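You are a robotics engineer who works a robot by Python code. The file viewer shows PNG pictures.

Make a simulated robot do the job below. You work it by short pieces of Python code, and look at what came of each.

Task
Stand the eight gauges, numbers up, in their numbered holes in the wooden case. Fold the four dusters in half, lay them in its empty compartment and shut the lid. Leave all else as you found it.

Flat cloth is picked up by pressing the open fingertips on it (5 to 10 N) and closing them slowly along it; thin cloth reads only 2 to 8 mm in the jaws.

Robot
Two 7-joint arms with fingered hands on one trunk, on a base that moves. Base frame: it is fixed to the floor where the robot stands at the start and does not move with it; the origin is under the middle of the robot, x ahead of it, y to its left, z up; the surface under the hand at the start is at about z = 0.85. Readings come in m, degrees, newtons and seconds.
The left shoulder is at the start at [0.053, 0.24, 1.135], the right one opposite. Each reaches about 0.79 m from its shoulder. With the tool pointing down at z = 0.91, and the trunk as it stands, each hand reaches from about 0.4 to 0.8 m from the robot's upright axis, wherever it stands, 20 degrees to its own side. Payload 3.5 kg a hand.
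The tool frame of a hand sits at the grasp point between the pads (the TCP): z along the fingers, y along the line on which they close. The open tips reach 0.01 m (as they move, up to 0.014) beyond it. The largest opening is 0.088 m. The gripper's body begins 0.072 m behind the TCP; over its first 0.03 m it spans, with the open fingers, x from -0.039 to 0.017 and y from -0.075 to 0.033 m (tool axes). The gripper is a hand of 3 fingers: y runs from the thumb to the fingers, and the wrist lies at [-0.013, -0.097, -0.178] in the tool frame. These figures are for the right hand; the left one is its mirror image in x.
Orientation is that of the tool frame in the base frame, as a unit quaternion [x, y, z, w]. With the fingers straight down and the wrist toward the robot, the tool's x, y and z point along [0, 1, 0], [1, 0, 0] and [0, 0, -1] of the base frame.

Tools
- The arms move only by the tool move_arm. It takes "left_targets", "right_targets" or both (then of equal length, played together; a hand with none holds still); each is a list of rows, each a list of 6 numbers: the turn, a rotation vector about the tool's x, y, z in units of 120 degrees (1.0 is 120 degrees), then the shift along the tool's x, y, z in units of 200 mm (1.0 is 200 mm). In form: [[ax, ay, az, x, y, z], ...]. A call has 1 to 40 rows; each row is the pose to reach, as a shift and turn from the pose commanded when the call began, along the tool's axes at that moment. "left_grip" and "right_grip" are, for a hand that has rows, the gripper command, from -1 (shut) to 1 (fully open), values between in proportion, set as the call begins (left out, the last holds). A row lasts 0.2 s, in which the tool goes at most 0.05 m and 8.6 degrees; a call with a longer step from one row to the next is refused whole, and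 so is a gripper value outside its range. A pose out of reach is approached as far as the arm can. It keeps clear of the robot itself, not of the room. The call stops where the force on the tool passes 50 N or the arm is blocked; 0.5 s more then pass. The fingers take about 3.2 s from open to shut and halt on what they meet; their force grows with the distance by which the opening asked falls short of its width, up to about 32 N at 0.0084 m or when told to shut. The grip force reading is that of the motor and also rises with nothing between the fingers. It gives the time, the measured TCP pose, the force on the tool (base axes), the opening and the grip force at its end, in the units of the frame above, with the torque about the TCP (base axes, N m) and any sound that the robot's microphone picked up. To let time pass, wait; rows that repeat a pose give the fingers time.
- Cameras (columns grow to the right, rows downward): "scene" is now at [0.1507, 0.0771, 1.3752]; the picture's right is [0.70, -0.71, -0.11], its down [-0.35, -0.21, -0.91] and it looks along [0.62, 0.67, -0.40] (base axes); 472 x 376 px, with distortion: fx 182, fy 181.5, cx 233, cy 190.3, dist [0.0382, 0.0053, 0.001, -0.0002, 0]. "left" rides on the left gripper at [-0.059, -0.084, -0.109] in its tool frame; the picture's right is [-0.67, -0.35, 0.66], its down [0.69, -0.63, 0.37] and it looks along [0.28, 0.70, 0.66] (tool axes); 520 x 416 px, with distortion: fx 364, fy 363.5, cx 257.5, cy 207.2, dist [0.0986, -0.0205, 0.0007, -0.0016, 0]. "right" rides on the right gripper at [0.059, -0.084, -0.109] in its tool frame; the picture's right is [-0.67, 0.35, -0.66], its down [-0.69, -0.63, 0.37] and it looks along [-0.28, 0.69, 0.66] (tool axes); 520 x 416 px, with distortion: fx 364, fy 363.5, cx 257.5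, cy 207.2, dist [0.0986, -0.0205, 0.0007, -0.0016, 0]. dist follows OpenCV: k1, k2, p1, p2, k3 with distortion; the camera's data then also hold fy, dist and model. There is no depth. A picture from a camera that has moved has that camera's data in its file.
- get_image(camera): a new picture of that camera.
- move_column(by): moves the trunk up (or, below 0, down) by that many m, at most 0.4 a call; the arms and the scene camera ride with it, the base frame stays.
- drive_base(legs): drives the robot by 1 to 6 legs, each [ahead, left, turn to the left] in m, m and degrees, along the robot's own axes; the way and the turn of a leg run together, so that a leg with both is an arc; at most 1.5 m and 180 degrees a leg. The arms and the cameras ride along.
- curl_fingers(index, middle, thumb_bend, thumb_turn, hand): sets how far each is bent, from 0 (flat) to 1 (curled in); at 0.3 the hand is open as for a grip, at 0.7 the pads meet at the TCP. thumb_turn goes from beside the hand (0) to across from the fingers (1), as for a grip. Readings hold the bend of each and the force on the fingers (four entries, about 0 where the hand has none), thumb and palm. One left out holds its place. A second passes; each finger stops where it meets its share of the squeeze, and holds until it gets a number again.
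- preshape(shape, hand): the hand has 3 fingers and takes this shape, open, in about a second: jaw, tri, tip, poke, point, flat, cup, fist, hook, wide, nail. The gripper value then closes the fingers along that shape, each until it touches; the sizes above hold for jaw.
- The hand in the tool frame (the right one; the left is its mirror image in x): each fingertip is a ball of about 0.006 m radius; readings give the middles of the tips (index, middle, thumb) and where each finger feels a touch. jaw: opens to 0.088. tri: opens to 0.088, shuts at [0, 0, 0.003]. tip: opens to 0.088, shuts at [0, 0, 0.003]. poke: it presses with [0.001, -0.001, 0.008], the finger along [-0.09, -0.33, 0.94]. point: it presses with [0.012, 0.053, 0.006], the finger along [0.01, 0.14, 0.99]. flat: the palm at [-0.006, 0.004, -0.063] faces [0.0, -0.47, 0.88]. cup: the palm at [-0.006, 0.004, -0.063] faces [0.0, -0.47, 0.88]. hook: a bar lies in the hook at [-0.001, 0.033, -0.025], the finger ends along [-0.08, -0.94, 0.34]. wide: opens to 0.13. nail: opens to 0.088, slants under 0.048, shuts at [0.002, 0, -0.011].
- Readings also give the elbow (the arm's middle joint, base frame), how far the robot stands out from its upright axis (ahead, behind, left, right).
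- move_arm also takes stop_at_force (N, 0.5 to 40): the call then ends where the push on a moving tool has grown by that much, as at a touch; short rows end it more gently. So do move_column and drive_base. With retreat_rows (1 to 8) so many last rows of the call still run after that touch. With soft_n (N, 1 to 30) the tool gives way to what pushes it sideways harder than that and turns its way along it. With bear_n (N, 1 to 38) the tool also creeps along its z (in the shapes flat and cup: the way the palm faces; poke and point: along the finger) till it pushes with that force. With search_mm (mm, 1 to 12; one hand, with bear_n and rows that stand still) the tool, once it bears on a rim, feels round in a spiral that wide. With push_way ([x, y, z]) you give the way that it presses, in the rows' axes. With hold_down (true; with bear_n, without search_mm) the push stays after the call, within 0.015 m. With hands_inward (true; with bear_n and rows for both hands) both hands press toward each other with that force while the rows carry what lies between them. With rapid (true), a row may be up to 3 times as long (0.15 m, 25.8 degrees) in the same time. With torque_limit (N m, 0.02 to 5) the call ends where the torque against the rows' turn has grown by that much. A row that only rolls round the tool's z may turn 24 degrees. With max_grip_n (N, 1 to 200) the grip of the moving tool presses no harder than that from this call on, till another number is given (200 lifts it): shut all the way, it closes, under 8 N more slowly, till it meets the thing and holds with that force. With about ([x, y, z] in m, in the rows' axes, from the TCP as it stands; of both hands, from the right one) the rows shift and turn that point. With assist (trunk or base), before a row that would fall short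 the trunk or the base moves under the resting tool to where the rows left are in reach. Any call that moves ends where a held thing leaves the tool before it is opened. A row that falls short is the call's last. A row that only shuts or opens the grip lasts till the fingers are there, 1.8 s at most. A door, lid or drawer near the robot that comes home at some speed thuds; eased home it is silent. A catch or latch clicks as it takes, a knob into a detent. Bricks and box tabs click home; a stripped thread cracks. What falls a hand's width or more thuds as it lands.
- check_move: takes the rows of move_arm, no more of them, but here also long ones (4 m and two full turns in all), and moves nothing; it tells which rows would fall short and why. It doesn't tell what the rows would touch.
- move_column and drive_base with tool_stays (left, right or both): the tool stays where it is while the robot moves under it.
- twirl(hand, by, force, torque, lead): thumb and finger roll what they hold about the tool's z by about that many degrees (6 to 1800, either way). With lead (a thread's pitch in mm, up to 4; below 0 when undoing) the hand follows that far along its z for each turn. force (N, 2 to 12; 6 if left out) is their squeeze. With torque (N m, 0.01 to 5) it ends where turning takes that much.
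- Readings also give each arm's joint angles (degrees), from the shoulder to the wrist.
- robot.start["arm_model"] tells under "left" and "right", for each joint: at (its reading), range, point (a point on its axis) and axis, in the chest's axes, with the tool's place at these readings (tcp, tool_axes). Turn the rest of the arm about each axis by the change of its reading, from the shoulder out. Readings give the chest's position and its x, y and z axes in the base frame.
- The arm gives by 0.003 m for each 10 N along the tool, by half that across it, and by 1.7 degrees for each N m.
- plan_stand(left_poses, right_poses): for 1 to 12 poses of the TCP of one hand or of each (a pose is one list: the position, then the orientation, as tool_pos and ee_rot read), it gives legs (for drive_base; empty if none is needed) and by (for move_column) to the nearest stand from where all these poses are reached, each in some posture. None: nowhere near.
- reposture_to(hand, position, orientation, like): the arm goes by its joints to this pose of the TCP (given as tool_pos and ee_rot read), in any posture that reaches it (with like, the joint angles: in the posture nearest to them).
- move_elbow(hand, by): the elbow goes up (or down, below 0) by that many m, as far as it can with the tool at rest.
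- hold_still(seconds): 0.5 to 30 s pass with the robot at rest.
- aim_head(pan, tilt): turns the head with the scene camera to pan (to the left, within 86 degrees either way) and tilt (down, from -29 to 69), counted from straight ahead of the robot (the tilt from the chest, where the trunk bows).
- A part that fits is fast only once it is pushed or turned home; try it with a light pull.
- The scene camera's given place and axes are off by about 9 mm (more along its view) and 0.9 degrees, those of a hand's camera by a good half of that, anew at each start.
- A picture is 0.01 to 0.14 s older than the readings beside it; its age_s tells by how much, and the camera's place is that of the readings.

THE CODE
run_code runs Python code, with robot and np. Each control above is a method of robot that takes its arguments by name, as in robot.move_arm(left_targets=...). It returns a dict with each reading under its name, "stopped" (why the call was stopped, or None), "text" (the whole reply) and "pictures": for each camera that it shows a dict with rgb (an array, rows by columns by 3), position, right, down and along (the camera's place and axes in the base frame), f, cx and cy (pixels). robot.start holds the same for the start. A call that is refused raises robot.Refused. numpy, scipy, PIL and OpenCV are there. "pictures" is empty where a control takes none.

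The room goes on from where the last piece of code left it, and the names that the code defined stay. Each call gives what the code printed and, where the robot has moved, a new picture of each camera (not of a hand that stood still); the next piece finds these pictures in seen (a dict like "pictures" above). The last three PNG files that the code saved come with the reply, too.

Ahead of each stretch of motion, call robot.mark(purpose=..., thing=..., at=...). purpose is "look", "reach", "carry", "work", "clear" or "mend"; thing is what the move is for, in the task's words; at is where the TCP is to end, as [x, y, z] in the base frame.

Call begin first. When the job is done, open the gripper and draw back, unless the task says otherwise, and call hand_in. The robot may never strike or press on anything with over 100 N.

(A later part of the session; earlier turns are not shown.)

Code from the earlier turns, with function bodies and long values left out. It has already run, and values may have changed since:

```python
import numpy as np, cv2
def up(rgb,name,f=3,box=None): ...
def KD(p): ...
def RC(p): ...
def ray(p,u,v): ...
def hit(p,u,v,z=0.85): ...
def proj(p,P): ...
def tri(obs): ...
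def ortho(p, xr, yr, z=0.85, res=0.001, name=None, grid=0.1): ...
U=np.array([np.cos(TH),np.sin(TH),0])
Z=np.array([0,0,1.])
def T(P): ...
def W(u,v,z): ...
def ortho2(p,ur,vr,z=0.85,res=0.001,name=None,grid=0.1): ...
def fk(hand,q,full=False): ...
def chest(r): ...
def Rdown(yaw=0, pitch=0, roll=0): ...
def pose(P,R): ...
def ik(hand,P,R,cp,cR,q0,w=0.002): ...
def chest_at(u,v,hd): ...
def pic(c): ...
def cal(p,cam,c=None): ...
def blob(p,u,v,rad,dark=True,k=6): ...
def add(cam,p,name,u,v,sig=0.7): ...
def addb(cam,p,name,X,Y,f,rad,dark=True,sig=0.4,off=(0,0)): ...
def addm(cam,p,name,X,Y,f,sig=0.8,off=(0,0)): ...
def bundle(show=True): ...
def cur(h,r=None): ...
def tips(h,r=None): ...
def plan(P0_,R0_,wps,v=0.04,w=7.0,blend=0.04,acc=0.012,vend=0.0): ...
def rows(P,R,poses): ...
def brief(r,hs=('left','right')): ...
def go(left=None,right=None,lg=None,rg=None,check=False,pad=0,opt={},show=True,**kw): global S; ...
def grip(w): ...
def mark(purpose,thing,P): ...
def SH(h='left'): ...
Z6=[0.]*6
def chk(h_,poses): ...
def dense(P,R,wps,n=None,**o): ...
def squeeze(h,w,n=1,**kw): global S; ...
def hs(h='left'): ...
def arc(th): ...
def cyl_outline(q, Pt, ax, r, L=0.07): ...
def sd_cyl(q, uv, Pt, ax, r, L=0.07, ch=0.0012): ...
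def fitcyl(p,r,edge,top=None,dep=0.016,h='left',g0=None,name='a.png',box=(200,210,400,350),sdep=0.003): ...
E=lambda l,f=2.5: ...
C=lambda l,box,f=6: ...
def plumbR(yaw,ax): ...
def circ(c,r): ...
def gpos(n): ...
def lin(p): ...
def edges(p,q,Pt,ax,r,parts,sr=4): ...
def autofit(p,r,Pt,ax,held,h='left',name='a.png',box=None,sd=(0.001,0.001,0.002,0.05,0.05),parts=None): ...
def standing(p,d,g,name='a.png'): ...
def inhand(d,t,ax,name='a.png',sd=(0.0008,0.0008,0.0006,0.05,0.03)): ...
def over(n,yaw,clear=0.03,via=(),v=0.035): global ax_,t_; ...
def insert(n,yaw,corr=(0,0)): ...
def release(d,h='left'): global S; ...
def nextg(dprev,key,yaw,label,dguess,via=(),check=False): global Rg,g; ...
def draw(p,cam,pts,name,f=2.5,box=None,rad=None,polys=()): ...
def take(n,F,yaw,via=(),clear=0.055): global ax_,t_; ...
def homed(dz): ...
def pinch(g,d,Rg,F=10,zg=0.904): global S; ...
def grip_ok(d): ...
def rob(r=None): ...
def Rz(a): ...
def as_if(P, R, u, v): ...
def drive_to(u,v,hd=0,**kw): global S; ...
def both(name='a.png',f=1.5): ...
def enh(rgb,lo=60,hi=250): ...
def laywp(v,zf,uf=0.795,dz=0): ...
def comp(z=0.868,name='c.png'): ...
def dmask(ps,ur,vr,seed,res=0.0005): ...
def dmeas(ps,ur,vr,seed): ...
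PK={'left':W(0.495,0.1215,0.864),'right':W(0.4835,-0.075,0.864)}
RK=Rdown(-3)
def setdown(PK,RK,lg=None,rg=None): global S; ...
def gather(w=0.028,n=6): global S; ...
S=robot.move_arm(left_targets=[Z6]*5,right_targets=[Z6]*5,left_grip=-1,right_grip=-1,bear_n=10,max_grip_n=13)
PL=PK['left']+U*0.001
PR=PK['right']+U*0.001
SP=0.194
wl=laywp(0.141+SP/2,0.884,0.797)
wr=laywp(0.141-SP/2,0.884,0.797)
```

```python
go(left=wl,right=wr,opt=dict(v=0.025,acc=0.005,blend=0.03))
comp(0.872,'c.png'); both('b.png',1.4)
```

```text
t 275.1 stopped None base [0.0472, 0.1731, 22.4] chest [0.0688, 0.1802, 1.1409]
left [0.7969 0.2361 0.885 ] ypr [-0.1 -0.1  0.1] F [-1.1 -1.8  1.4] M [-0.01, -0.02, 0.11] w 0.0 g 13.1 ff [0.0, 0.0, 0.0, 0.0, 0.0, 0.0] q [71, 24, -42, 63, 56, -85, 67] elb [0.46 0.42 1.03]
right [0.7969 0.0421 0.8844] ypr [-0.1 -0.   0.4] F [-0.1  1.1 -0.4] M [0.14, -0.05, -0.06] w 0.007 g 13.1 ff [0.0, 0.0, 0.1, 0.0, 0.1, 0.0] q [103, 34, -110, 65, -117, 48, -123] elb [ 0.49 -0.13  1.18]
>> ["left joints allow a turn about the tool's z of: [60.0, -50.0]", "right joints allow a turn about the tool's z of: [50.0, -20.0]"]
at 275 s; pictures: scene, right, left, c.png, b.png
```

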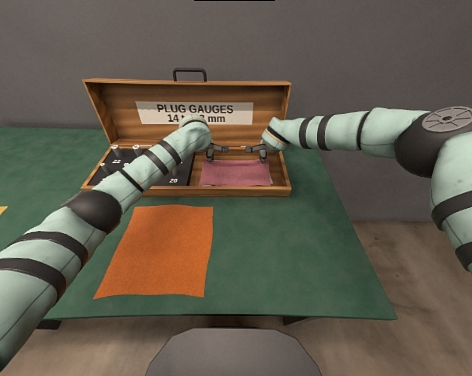

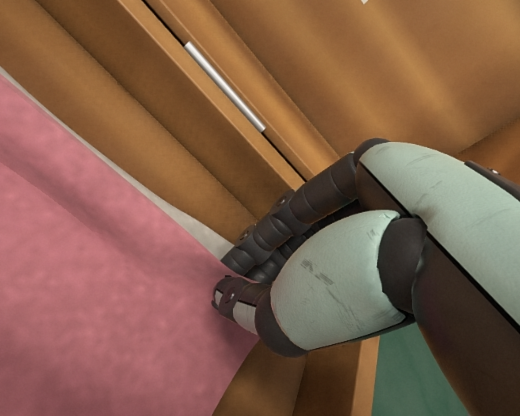

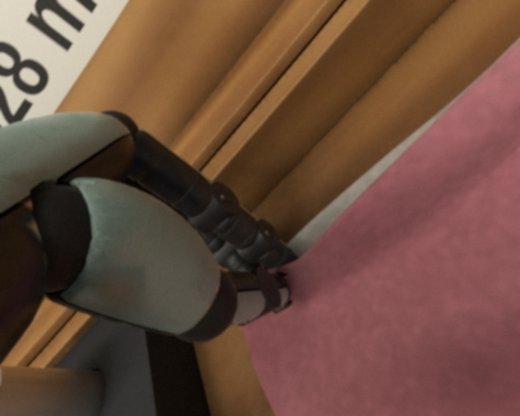

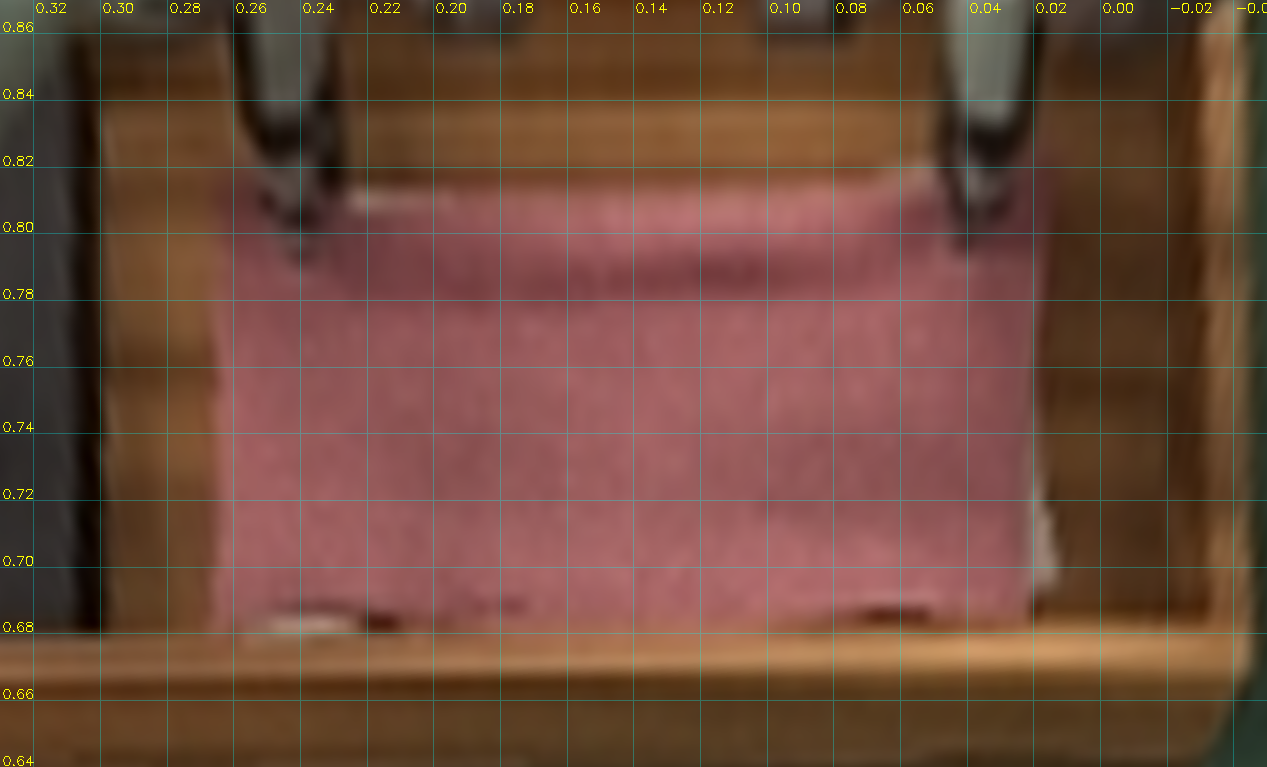

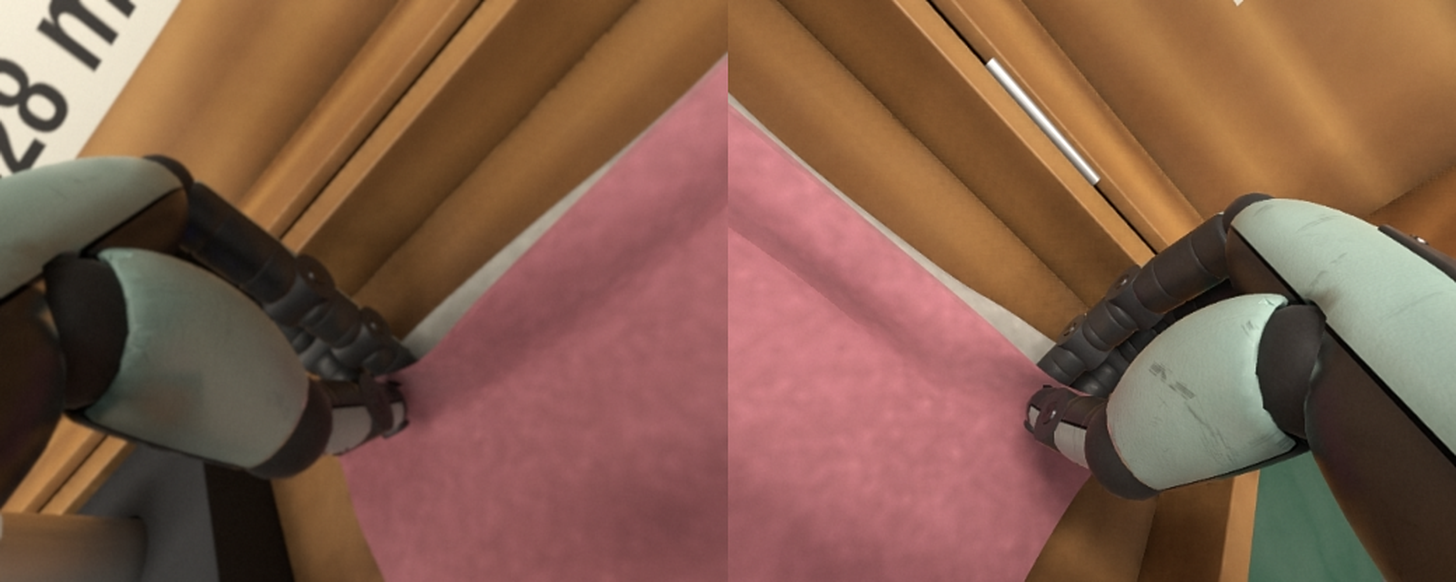

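```python
def release(zf,uf,sp,vc=0.141,ztop=0.955):
    global S
    mark('clear','duster',W(uf-0.02,vc-sp/2,ztop))
    a={}
    for h,s in(('left',1),('right',-1)):
        P,R=cur(h); v=vc+s*sp/2
        a[h+'_targets']=rows(P,R,[(W(uf+d,v,zf),Rdown(0)) for d in(0.001,0.002,0.003,0.004,0.004)])
    S=robot.move_arm(**a,left_grip=grip(0.03),right_grip=grip(0.03)); brief(S)
    go(left=[(W(uf+0.004,vc+sp/2,zf+0.03),None,0.012),(W(uf-0.02,vc+sp/2,ztop),None)],right=[(W(uf+0.004,vc-sp/2,zf+0.03),None,0.012),(W(uf-0.02,vc-sp/2,ztop),None)],opt=dict(v=0.025,acc=0.006,blend=0.015))
release(0.884,0.797,SP)
comp(0.872,'c.png'); both('b.png',1.4)
```

```text
t 276.9 stopped None base [0.0472, 0.1731, 22.4] chest [0.069, 0.1803, 1.1409]
left [0.8012 0.2384 0.8839] ypr [ 0.4 -0.1  0.1] F [-1.3  0.5  0.7] M [-0.18, -0.21, -0.12] w 0.0299 g 0.0 ff [0.0, 0.1, 0.0, 0.0, 0.0, 0.0] q [71, 24, -42, 61, 56, -84, 67] elb [0.47 0.41 1.03]
right [0.8006 0.0444 0.8841] ypr [-0.1 -0.1 -0.1] F [-0.6 -0.4  0.4] M [0.0, -0.08, -0.24] w 0.0309 g 0.0 ff [0.1, 0.1, 0.0, 0.0, 0.1, 0.1] q [103, 33, -110, 63, -116, 48, -125] elb [ 0.49 -0.13  1.18]
>> ["left joints allow a turn about the tool's z of: [60.0, -50.0]", "right joints allow a turn about the tool's z of: [50.0, -20.0]"]
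t 278.8 stopped None base [0.0472, 0.1731, 22.4] chest [0.0688, 0.1802, 1.1409]
left [0.7767 0.2385 0.9553] ypr [ 0.4 -0.1  0.1] F [ 0.9 -0.  -1.1] M [0.06, 0.07, -0.16] w 0.0299 g 0.1 ff [0.0, 0.1, 0.0, 0.0, 0.1, 0.0] q [73, 27, -37, 74, 64, -100, 75] elb [0.47 0.43 1.05]
right [0.7765 0.0444 0.9558] ypr [-0.1 -0.1 -0.1] F [-0.3 -0.8 -0.5] M [0.17, 0.02, -0.24] w 0.0309 g 0.1 ff [0.1, 0.1, 0.0, 0.0, 0.0, 0.0] q [112, 40, -110, 75, -115, 54, -124] elb [ 0.48 -0.15  1.24]
>> ["left joints allow a turn about the tool's z of: [80.0, -70.0]", "right joints allow a turn about the tool's z of: [70.0, -30.0]"]
at 279 s; pictures: scene, right, left, c.png, b.png
```

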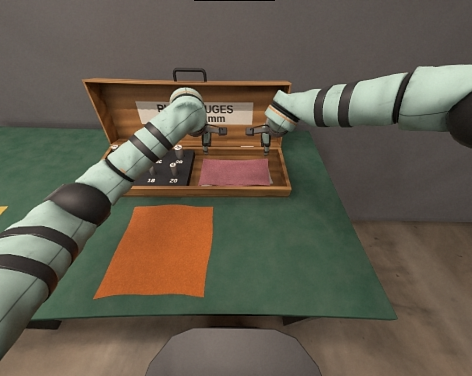

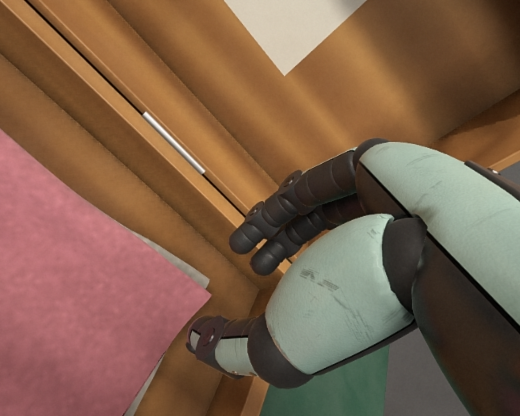

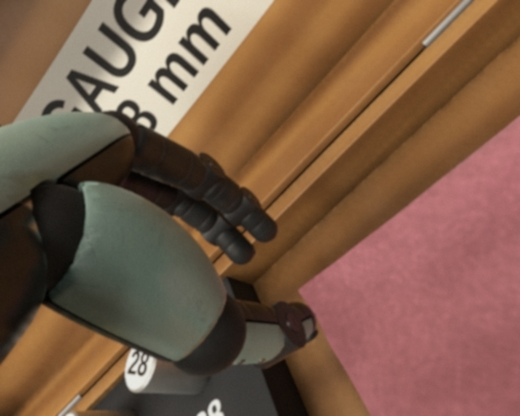

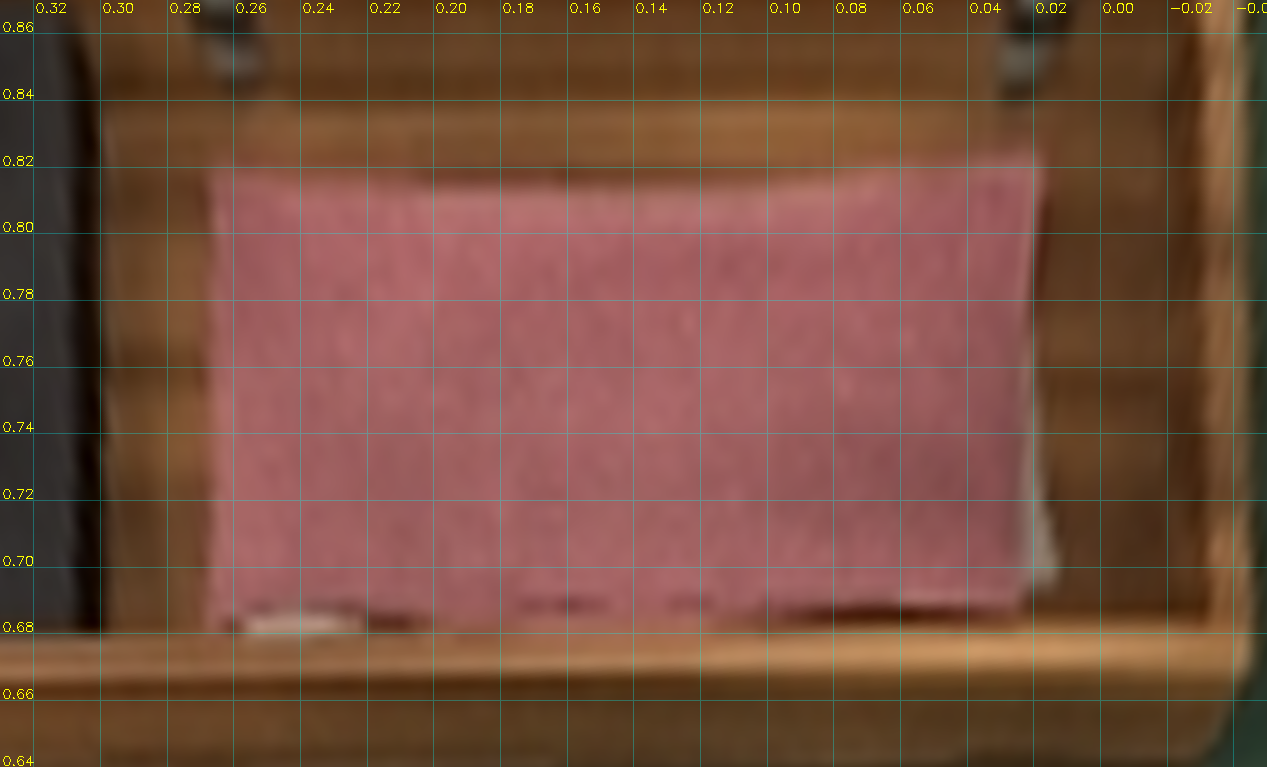

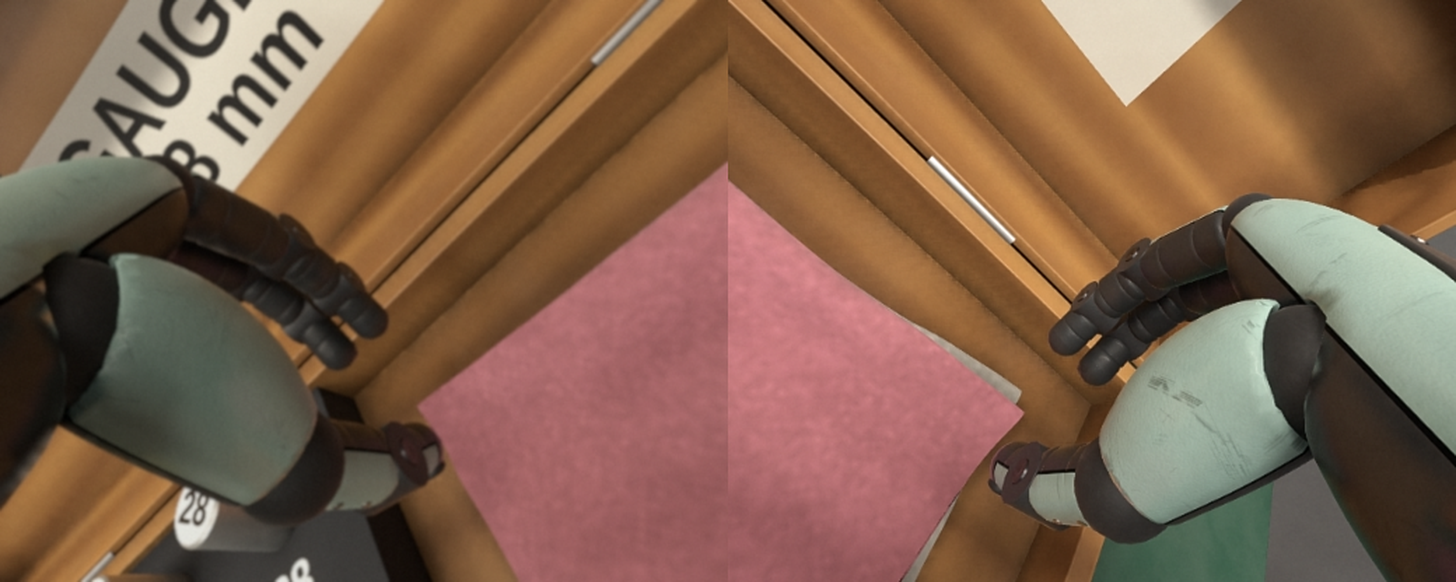

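```python
PK={'left':W(0.487,0.431,0.864),'right':W(0.487,0.234,0.864)}; RK=Rdown(0); ST=(0.066,0.3325)
mark('reach','orange duster',PK['right'])
aL=as_if(PK['left']+Z*0.095,RK,*ST); aR=as_if(PK['right']+Z*0.095,RK,*ST)
go(left=[aL],right=[aR],lg=grip(0.06),rg=grip(0.06),opt=dict(v=0.04,acc=0.01))
a0=ortho2(cal(pic('left'),'left'),(0.64,0.87),(-0.03,0.31),z=0.872,res=0.0005,grid=0.02)
a1=ortho2(cal(pic('right'),'right'),(0.64,0.87),(-0.03,0.31),z=0.872,res=0.0005,grid=0.02)
up(np.hstack([a0,a1]),'c.png',1)
both('b.png',1.4)
```

```text
t 281.4 stopped None base [0.0472, 0.1731, 22.4] chest [0.0672, 0.1796, 1.142]
left [0.5298 0.2422 0.9586] ypr [-0.1 -0.3 -0. ] F [0.5 0.9 0.4] M [-0.03, 0.12, -0.08] w 0.059 g 0.1 ff [0.1, 0.0, 0.0, 0.0, 0.0, 0.0] q [63, 45, -48, 136, 96, -141, 136] elb [0.43 0.53 1.04]
right [0.5307 0.0427 0.959 ] ypr [ 0.3 -0.  -0.2] F [ 1.8 -1.3  1.4] M [0.0, 0.36, -0.16] w 0.059 g 0.1 ff [0.0, 0.0, 0.1, 0.1, 0.1, 0.0] q [125, 54, -114, 136, -145, 76, -83] elb [ 0.43 -0.2   1.31]
>> ["left joints allow a turn about the tool's z of: [160.0, -20.0]", "right joints allow a turn about the tool's z of: [290.0, -60.0]"]
at 281 s; pictures: scene, right, left, c.png, b.png
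```

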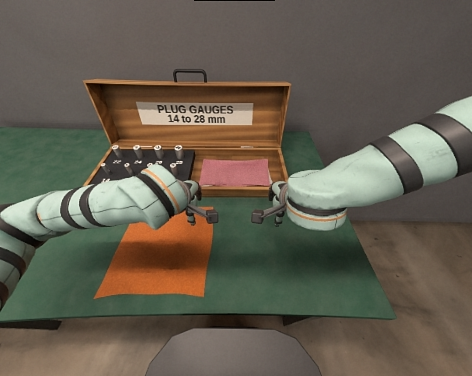

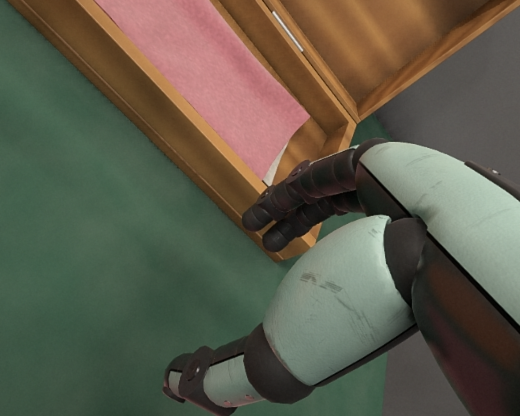

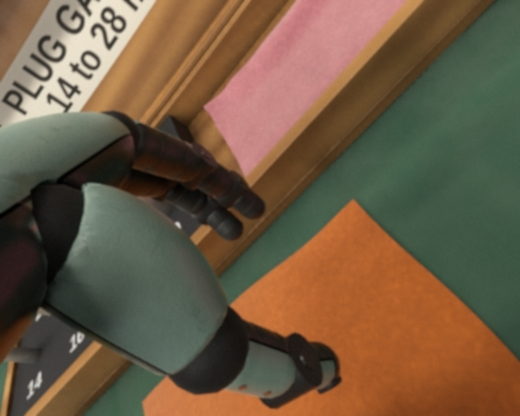

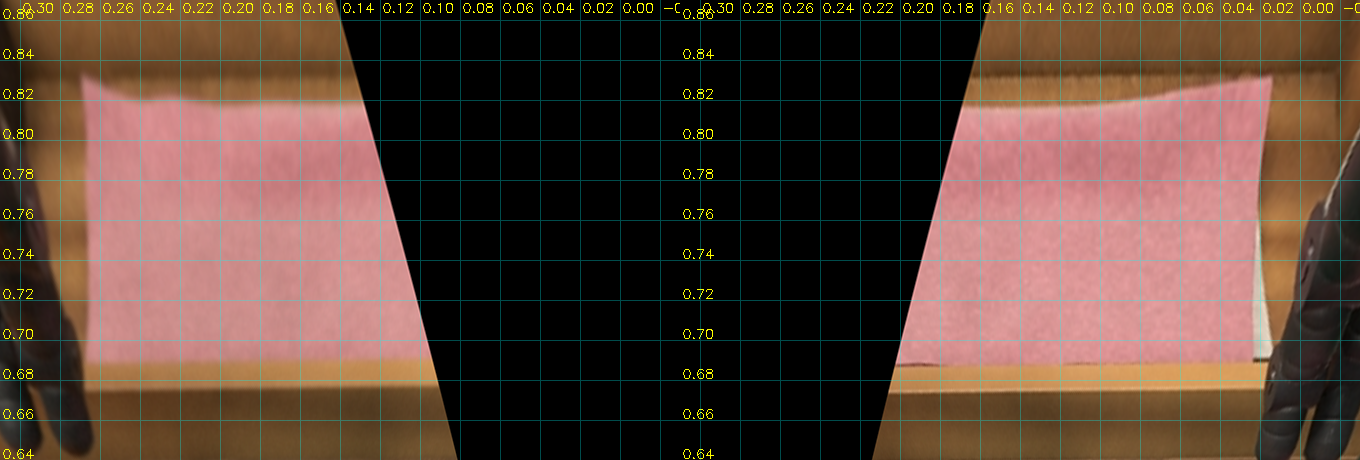

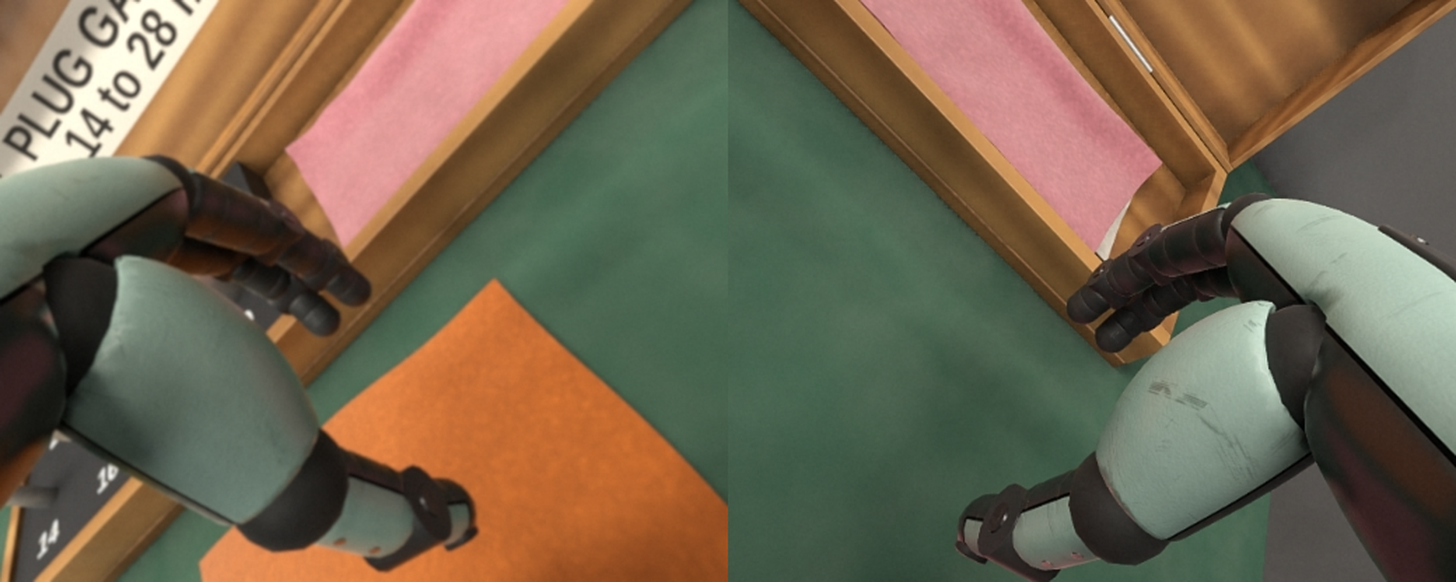

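```python
drive_to(*ST)
def setdown(PK,RK,lg=None,rg=None):
    global S
    go(left=[(PK['left']+Z*0.02,RK,0.03),(PK['left'],RK,0.009)],right=[(PK['right']+Z*0.02,RK,0.03),(PK['right'],RK,0.009)],lg=lg,rg=rg,opt=dict(v=0.03,acc=0.006,blend=0.01),show=False)
    S=robot.move_arm(left_targets=[Z6]*5,right_targets=[Z6]*5,bear_n=10); brief(S)
a0=ortho2(cal(pic('left'),'left'),(0.40,0.66),(0.18,0.49),z=0.8515,res=0.0005,grid=0.05)
a1=ortho2(cal(pic('right'),'right'),(0.40,0.66),(0.18,0.49),z=0.8515,res=0.0005,grid=0.05)
up(np.hstack([a0,a1]),'c.png',1)
PS_or=pic('scene')
setdown(PK,RK)
gather(0.028,6)
both('b.png',1.3)
```

```text
base [0.0701 0.3287 0.    ] 0.2 None
t 286.6 stopped None base [-0.0597, 0.3305, 22.5] chest [-0.0463, 0.3362, 1.1417]
left [0.4871 0.4296 0.86  ] ypr [-0.1 -0.3  0.2] F [-0.4  0.3  9.8] M [0.11, -0.02, -0.03] w 0.059 g 0.0 ff [0.0, 0.0, 0.0, 0.0, 0.1, 0.1] q [47, 40, -53, 131, 65, -126, 118] elb [0.33 0.71 0.96]
right [0.4868 0.2326 0.8599] ypr [-0.1 -0.2  0.3] F [ 2.2 -0.9 10.7] M [-0.06, -0.06, 0.06] w 0.059 g 0.1 ff [0.0, 0.0, 0.1, 0.1, 0.0, 0.1] q [111, 44, -120, 131, -164, 79, -72] elb [0.43 0.01 1.24]
>> ["left joints allow a turn about the tool's z of: [320.0, -20.0]", "right joints allow a turn about the tool's z of: [310.0, 0.0]"]
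t 288.9 stopped None base [-0.0598, 0.3305, 22.5] chest [-0.0447, 0.3368, 1.1416]
left [0.4894 0.4294 0.8601] ypr [-0.1 -0.6  0.4] F [ 4.8 -0.6 11.2] M [0.28, -0.3, -0.22] w 0.0237 g 1.4 ff [0.0, 0.1, 0.0, 0.0, 0.1, 0.0] q [47, 40, -53, 131, 64, -125, 118] elb [0.33 0.71 0.96]
right [0.4891 0.2324 0.8601] ypr [-0.1 -0.4  0.4] F [ 6.9  0.7 10.4] M [-0.04, -0.23, -0.14] w 0.0242 g 1.1 ff [0.1, 0.0, 0.0, 0.0, 0.0, 0.0] q [111, 44, -120, 131, -165, 80, -72] elb [0.43 0.01 1.24]
>> ["left joints allow a turn about the tool's z of: [320.0, -20.0]", "right joints allow a turn about the tool's z of: [310.0, 0.0]"]
at 289 s; pictures: scene, right, left, c.png, b.png
```

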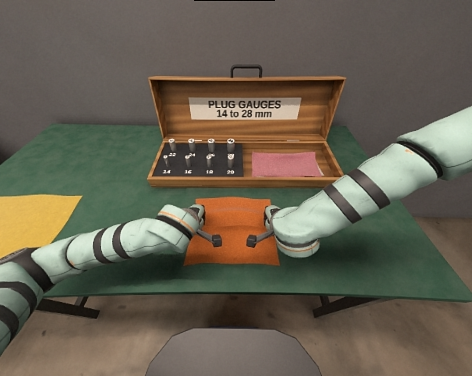

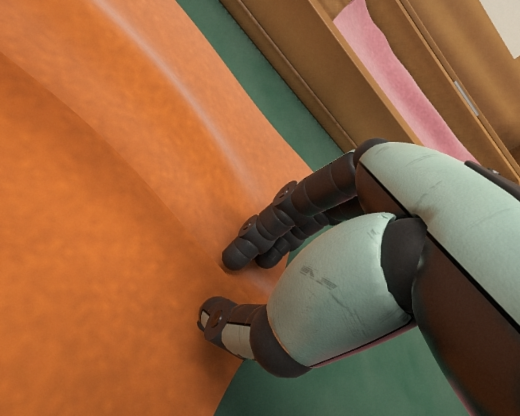

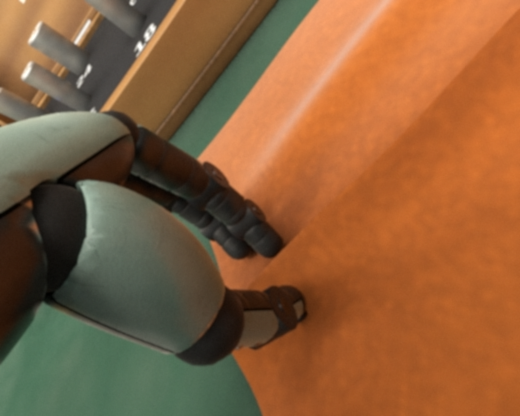

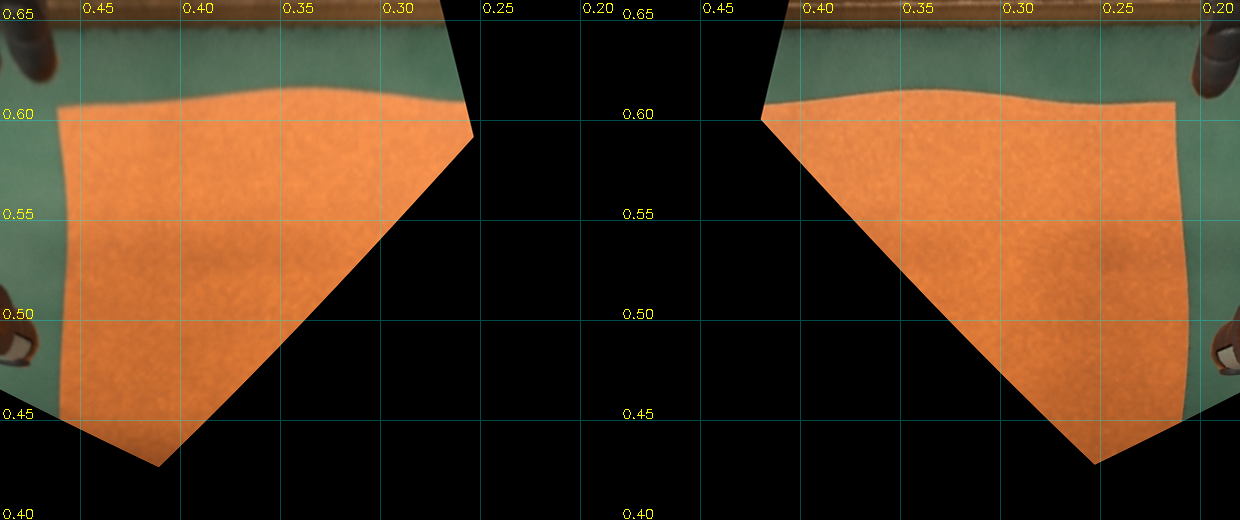

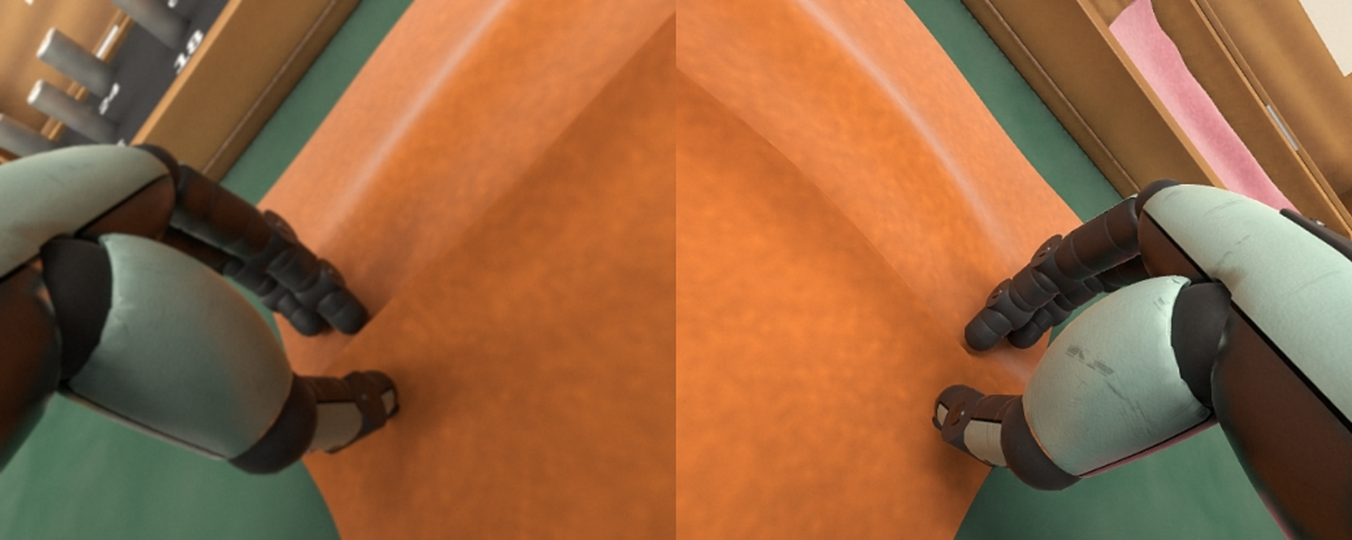

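```python
a0=ortho2(cal(pic('scene'),'scene'),(0.33,0.65),(0.16,0.51),z=0.8515,res=0.0005,grid=0.05)
S=robot.move_arm(left_targets=[Z6]*5,right_targets=[Z6]*5,left_grip=-1,right_grip=-1,bear_n=10,max_grip_n=13); brief(S)
print(S['left_fingertips'],S['right_fingertips'])
a1=ortho2(cal(pic('scene'),'scene'),(0.33,0.65),(0.16,0.51),z=0.8515,res=0.0005,grid=0.05)
up(np.hstack([a0,a1]),'a.png',1)
both('b.png',1.4)
```

```text
t 290.6 stopped None base [-0.0598, 0.3306, 22.5] chest [-0.0459, 0.3368, 1.1416]
left [0.4889 0.4294 0.8597] ypr [-0.2 -0.4  0.3] F [ 3.   0.1 13.2] M [0.05, -0.21, -0.13] w 0.0138 g 12.6 ff [0.0, 0.0, 0.1, 0.1, 0.1, 0.1] q [47, 40, -53, 130, 64, -125, 118] elb [0.33 0.71 0.96]
right [0.4872 0.2338 0.8601] ypr [ 0.1 -0.2  0.4] F [3.5 5.2 8. ] M [-0.16, 0.03, -0.21] w 0.0109 g 13.0 ff [0.0, 0.0, 0.0, 0.0, 0.1, 0.0] q [111, 44, -120, 131, -164, 79, -72] elb [0.43 0.01 1.24]
>> ["left joints allow a turn about the tool's z of: [320.0, -20.0]", "right joints allow a turn about the tool's z of: [310.0, 0.0]"]
[[-0.0052, 0.0071, 0.0013], [0.0092, 0.016, 0.0021], [-0.0013, -0.0062, 0.0001]] [[0.0039, 0.0075, 0.003], [-0.0095, 0.0128, 0.0018], [0.0, -0.0051, 0.0001]]
at 291 s; pictures: scene, right, left, a.png, b.png
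```

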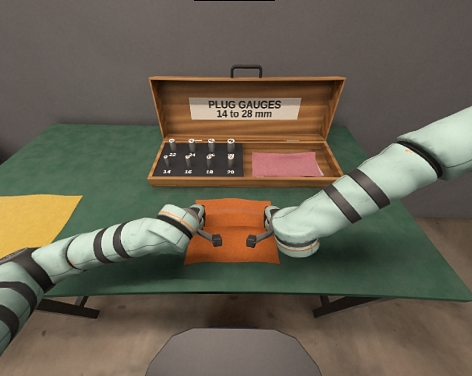

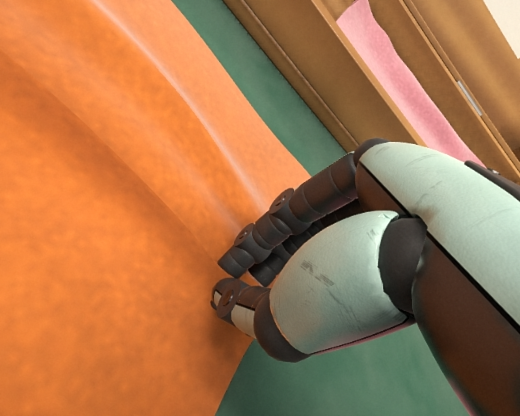

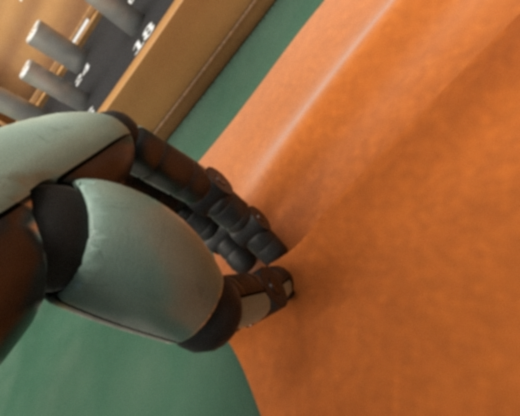

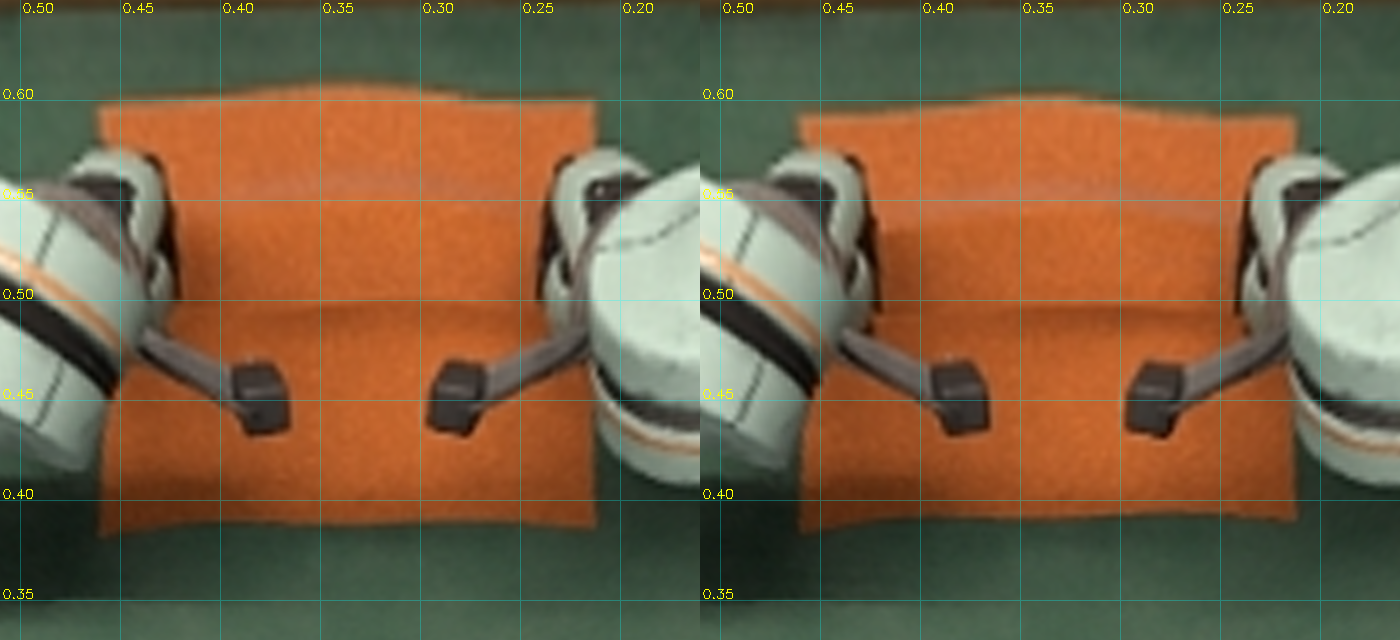

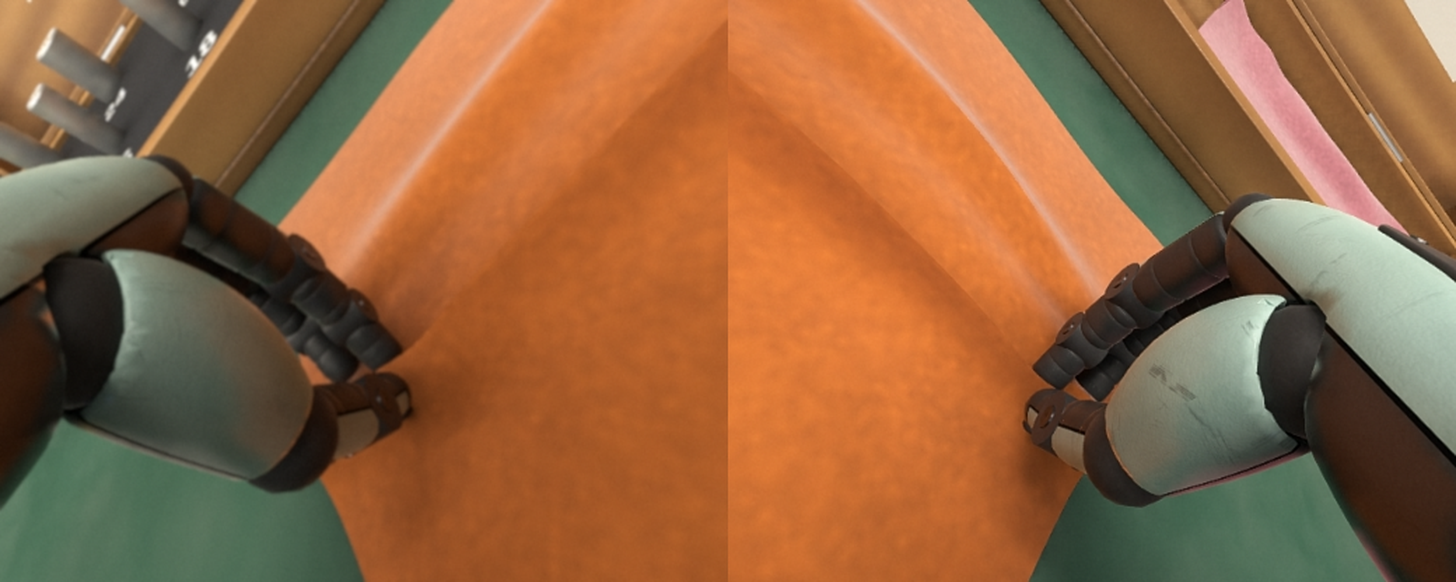

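```python
mark('work','orange duster',W(0.49,0.234,1.0))
PL=W(0.488,0.4285,0.864); PR=W(0.488,0.2345,0.864)
go(left=[(PL+Z*0.004,RK,0.003),(PL+Z*0.045,RK,0.008)],right=[(PR+Z*0.004,RK,0.003),(PR+Z*0.045,RK,0.008)],opt=dict(v=0.008,acc=0.003,blend=0.002,vend=0.004))
print(S['left_fingertips'],S['right_fingertips'])
ortho2(cal(pic('scene'),'scene'),(0.33,0.65),(0.16,0.51),z=0.8515,res=0.0005,grid=0.05,name='a.png')
both('b.png',1.4)
```

```text
t 293.5 stopped None base [-0.0598, 0.3305, 22.5] chest [-0.0442, 0.3372, 1.1402]
left [0.4871 0.4289 0.9045] ypr [ 0.3  0.3 -0.1] F [-0.4 -0.6 -1.3] M [0.02, -0.17, -0.18] w 0.0083 g 13.4 ff [0.0, 0.0, 0.1, 0.0, 0.0, 0.0] q [53, 41, -49, 134, 81, -137, 128] elb [0.36 0.71 0.99]
right [0.4892 0.2328 0.9046] ypr [ 0.   0.3 -0.5] F [ 0.5  1.6 -0.4] M [-0.14, -0.05, -0.2] w 0.0047 g 12.8 ff [0.1, 0.0, 0.0, 0.0, 0.0, 0.0] q [120, 48, -120, 134, -154, 75, -75] elb [0.41 0.01 1.28]
>> ["left joints allow a turn about the tool's z of: [190.0, -20.0]", "right joints allow a turn about the tool's z of: [310.0, -200.0]"]
[[-0.0033, 0.0061, 0.0019], [0.0101, 0.009, 0.002], [-0.0007, -0.0062, 0.0002]] [[0.0067, 0.0048, 0.0026], [-0.0088, 0.0092, 0.0032], [0.0008, -0.0059, 0.001]]
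at 294 s; pictures: scene, right, left, a.png, b.png
```

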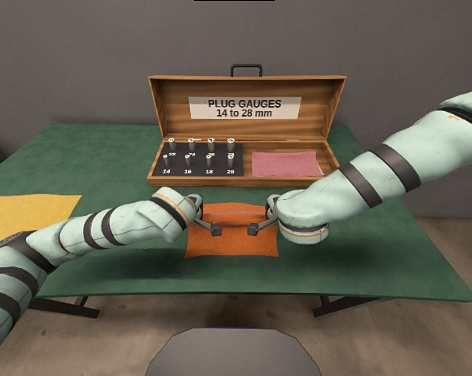

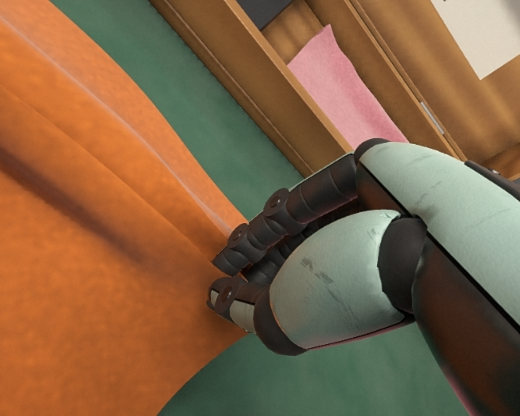

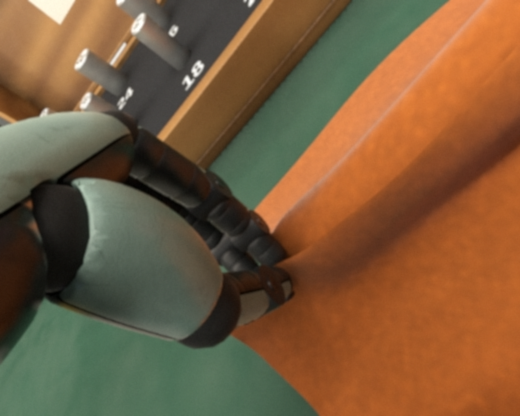

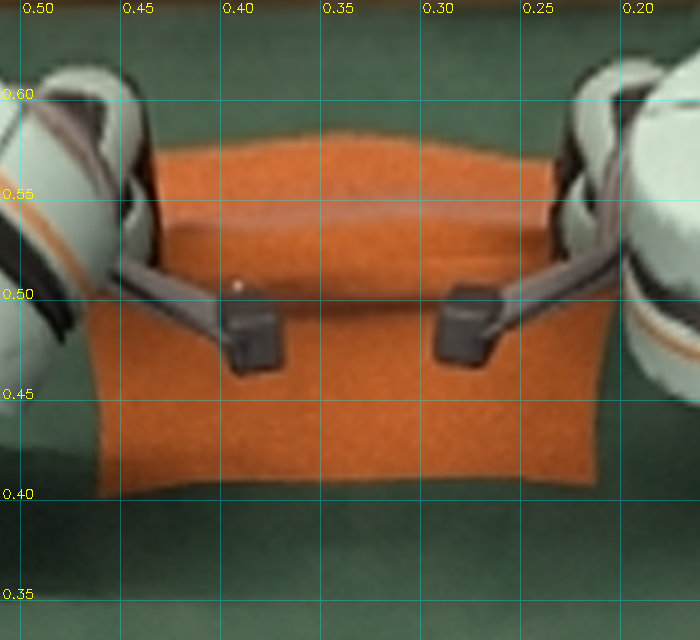

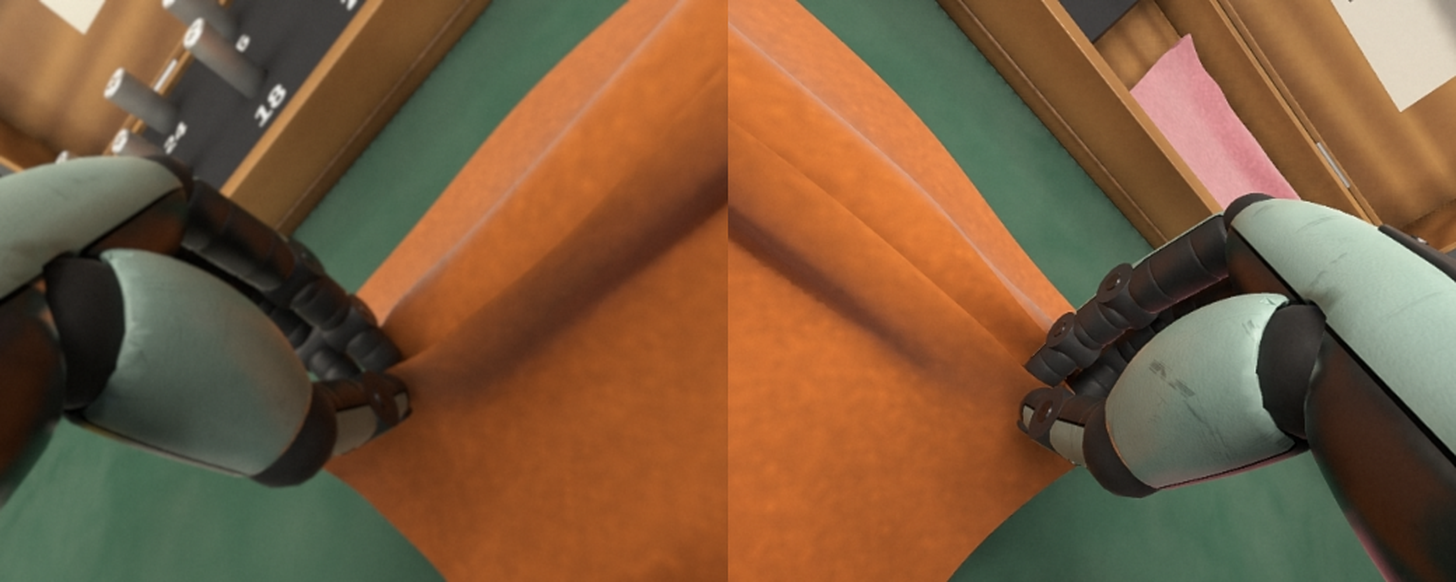

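```python
SP=0.194
go(left=[(W(0.495,0.3315+SP/2,1.005),Rdown(0))],right=[(W(0.495,0.3315-SP/2,1.005),Rdown(0))],opt=dict(v=0.016,acc=0.004))
print(S['left_fingertips'],S['right_fingertips'])
both('b.png',1.4); up(pic('scene')['rgb'],'a.png',4,(130,140,340,300))
```

```text
t 296.2 stopped None base [-0.0598, 0.3305, 22.5] chest [-0.0446, 0.3369, 1.1419]
left [0.4949 0.428  1.0049] ypr [-0.1  0.3 -0.1] F [-0.6 -0.4 -0.9] M [-0.02, -0.15, -0.07] w 0.0083 g 13.2 ff [0.0, 0.0, 0.0, 0.0, 0.0, 0.1] q [74, 49, -48, 134, 106, -138, 137] elb [0.4  0.71 1.1 ]
right [0.4941 0.2348 1.0045] ypr [ 0.  -0.1 -0.2] F [0.3 1.  0.6] M [-0.13, 0.05, -0.25] w 0.0047 g 13.1 ff [0.1, 0.1, 0.0, 0.0, 0.0, 0.0] q [133, 56, -114, 134, -134, 73, -88] elb [ 0.36 -0.02  1.34]
>> ["left joints allow a turn about the tool's z of: [140.0, -30.0]", "right joints allow a turn about the tool's z of: [290.0, -50.0]"]
[[-0.0033, 0.0061, 0.0019], [0.0101, 0.009, 0.002], [-0.0007, -0.0062, 0.0002]] [[0.0067, 0.0048, 0.0026], [-0.0088, 0.0092, 0.0032], [0.0008, -0.0059, 0.001]]
at 296 s; pictures: scene, right, left, b.png, a.png
```

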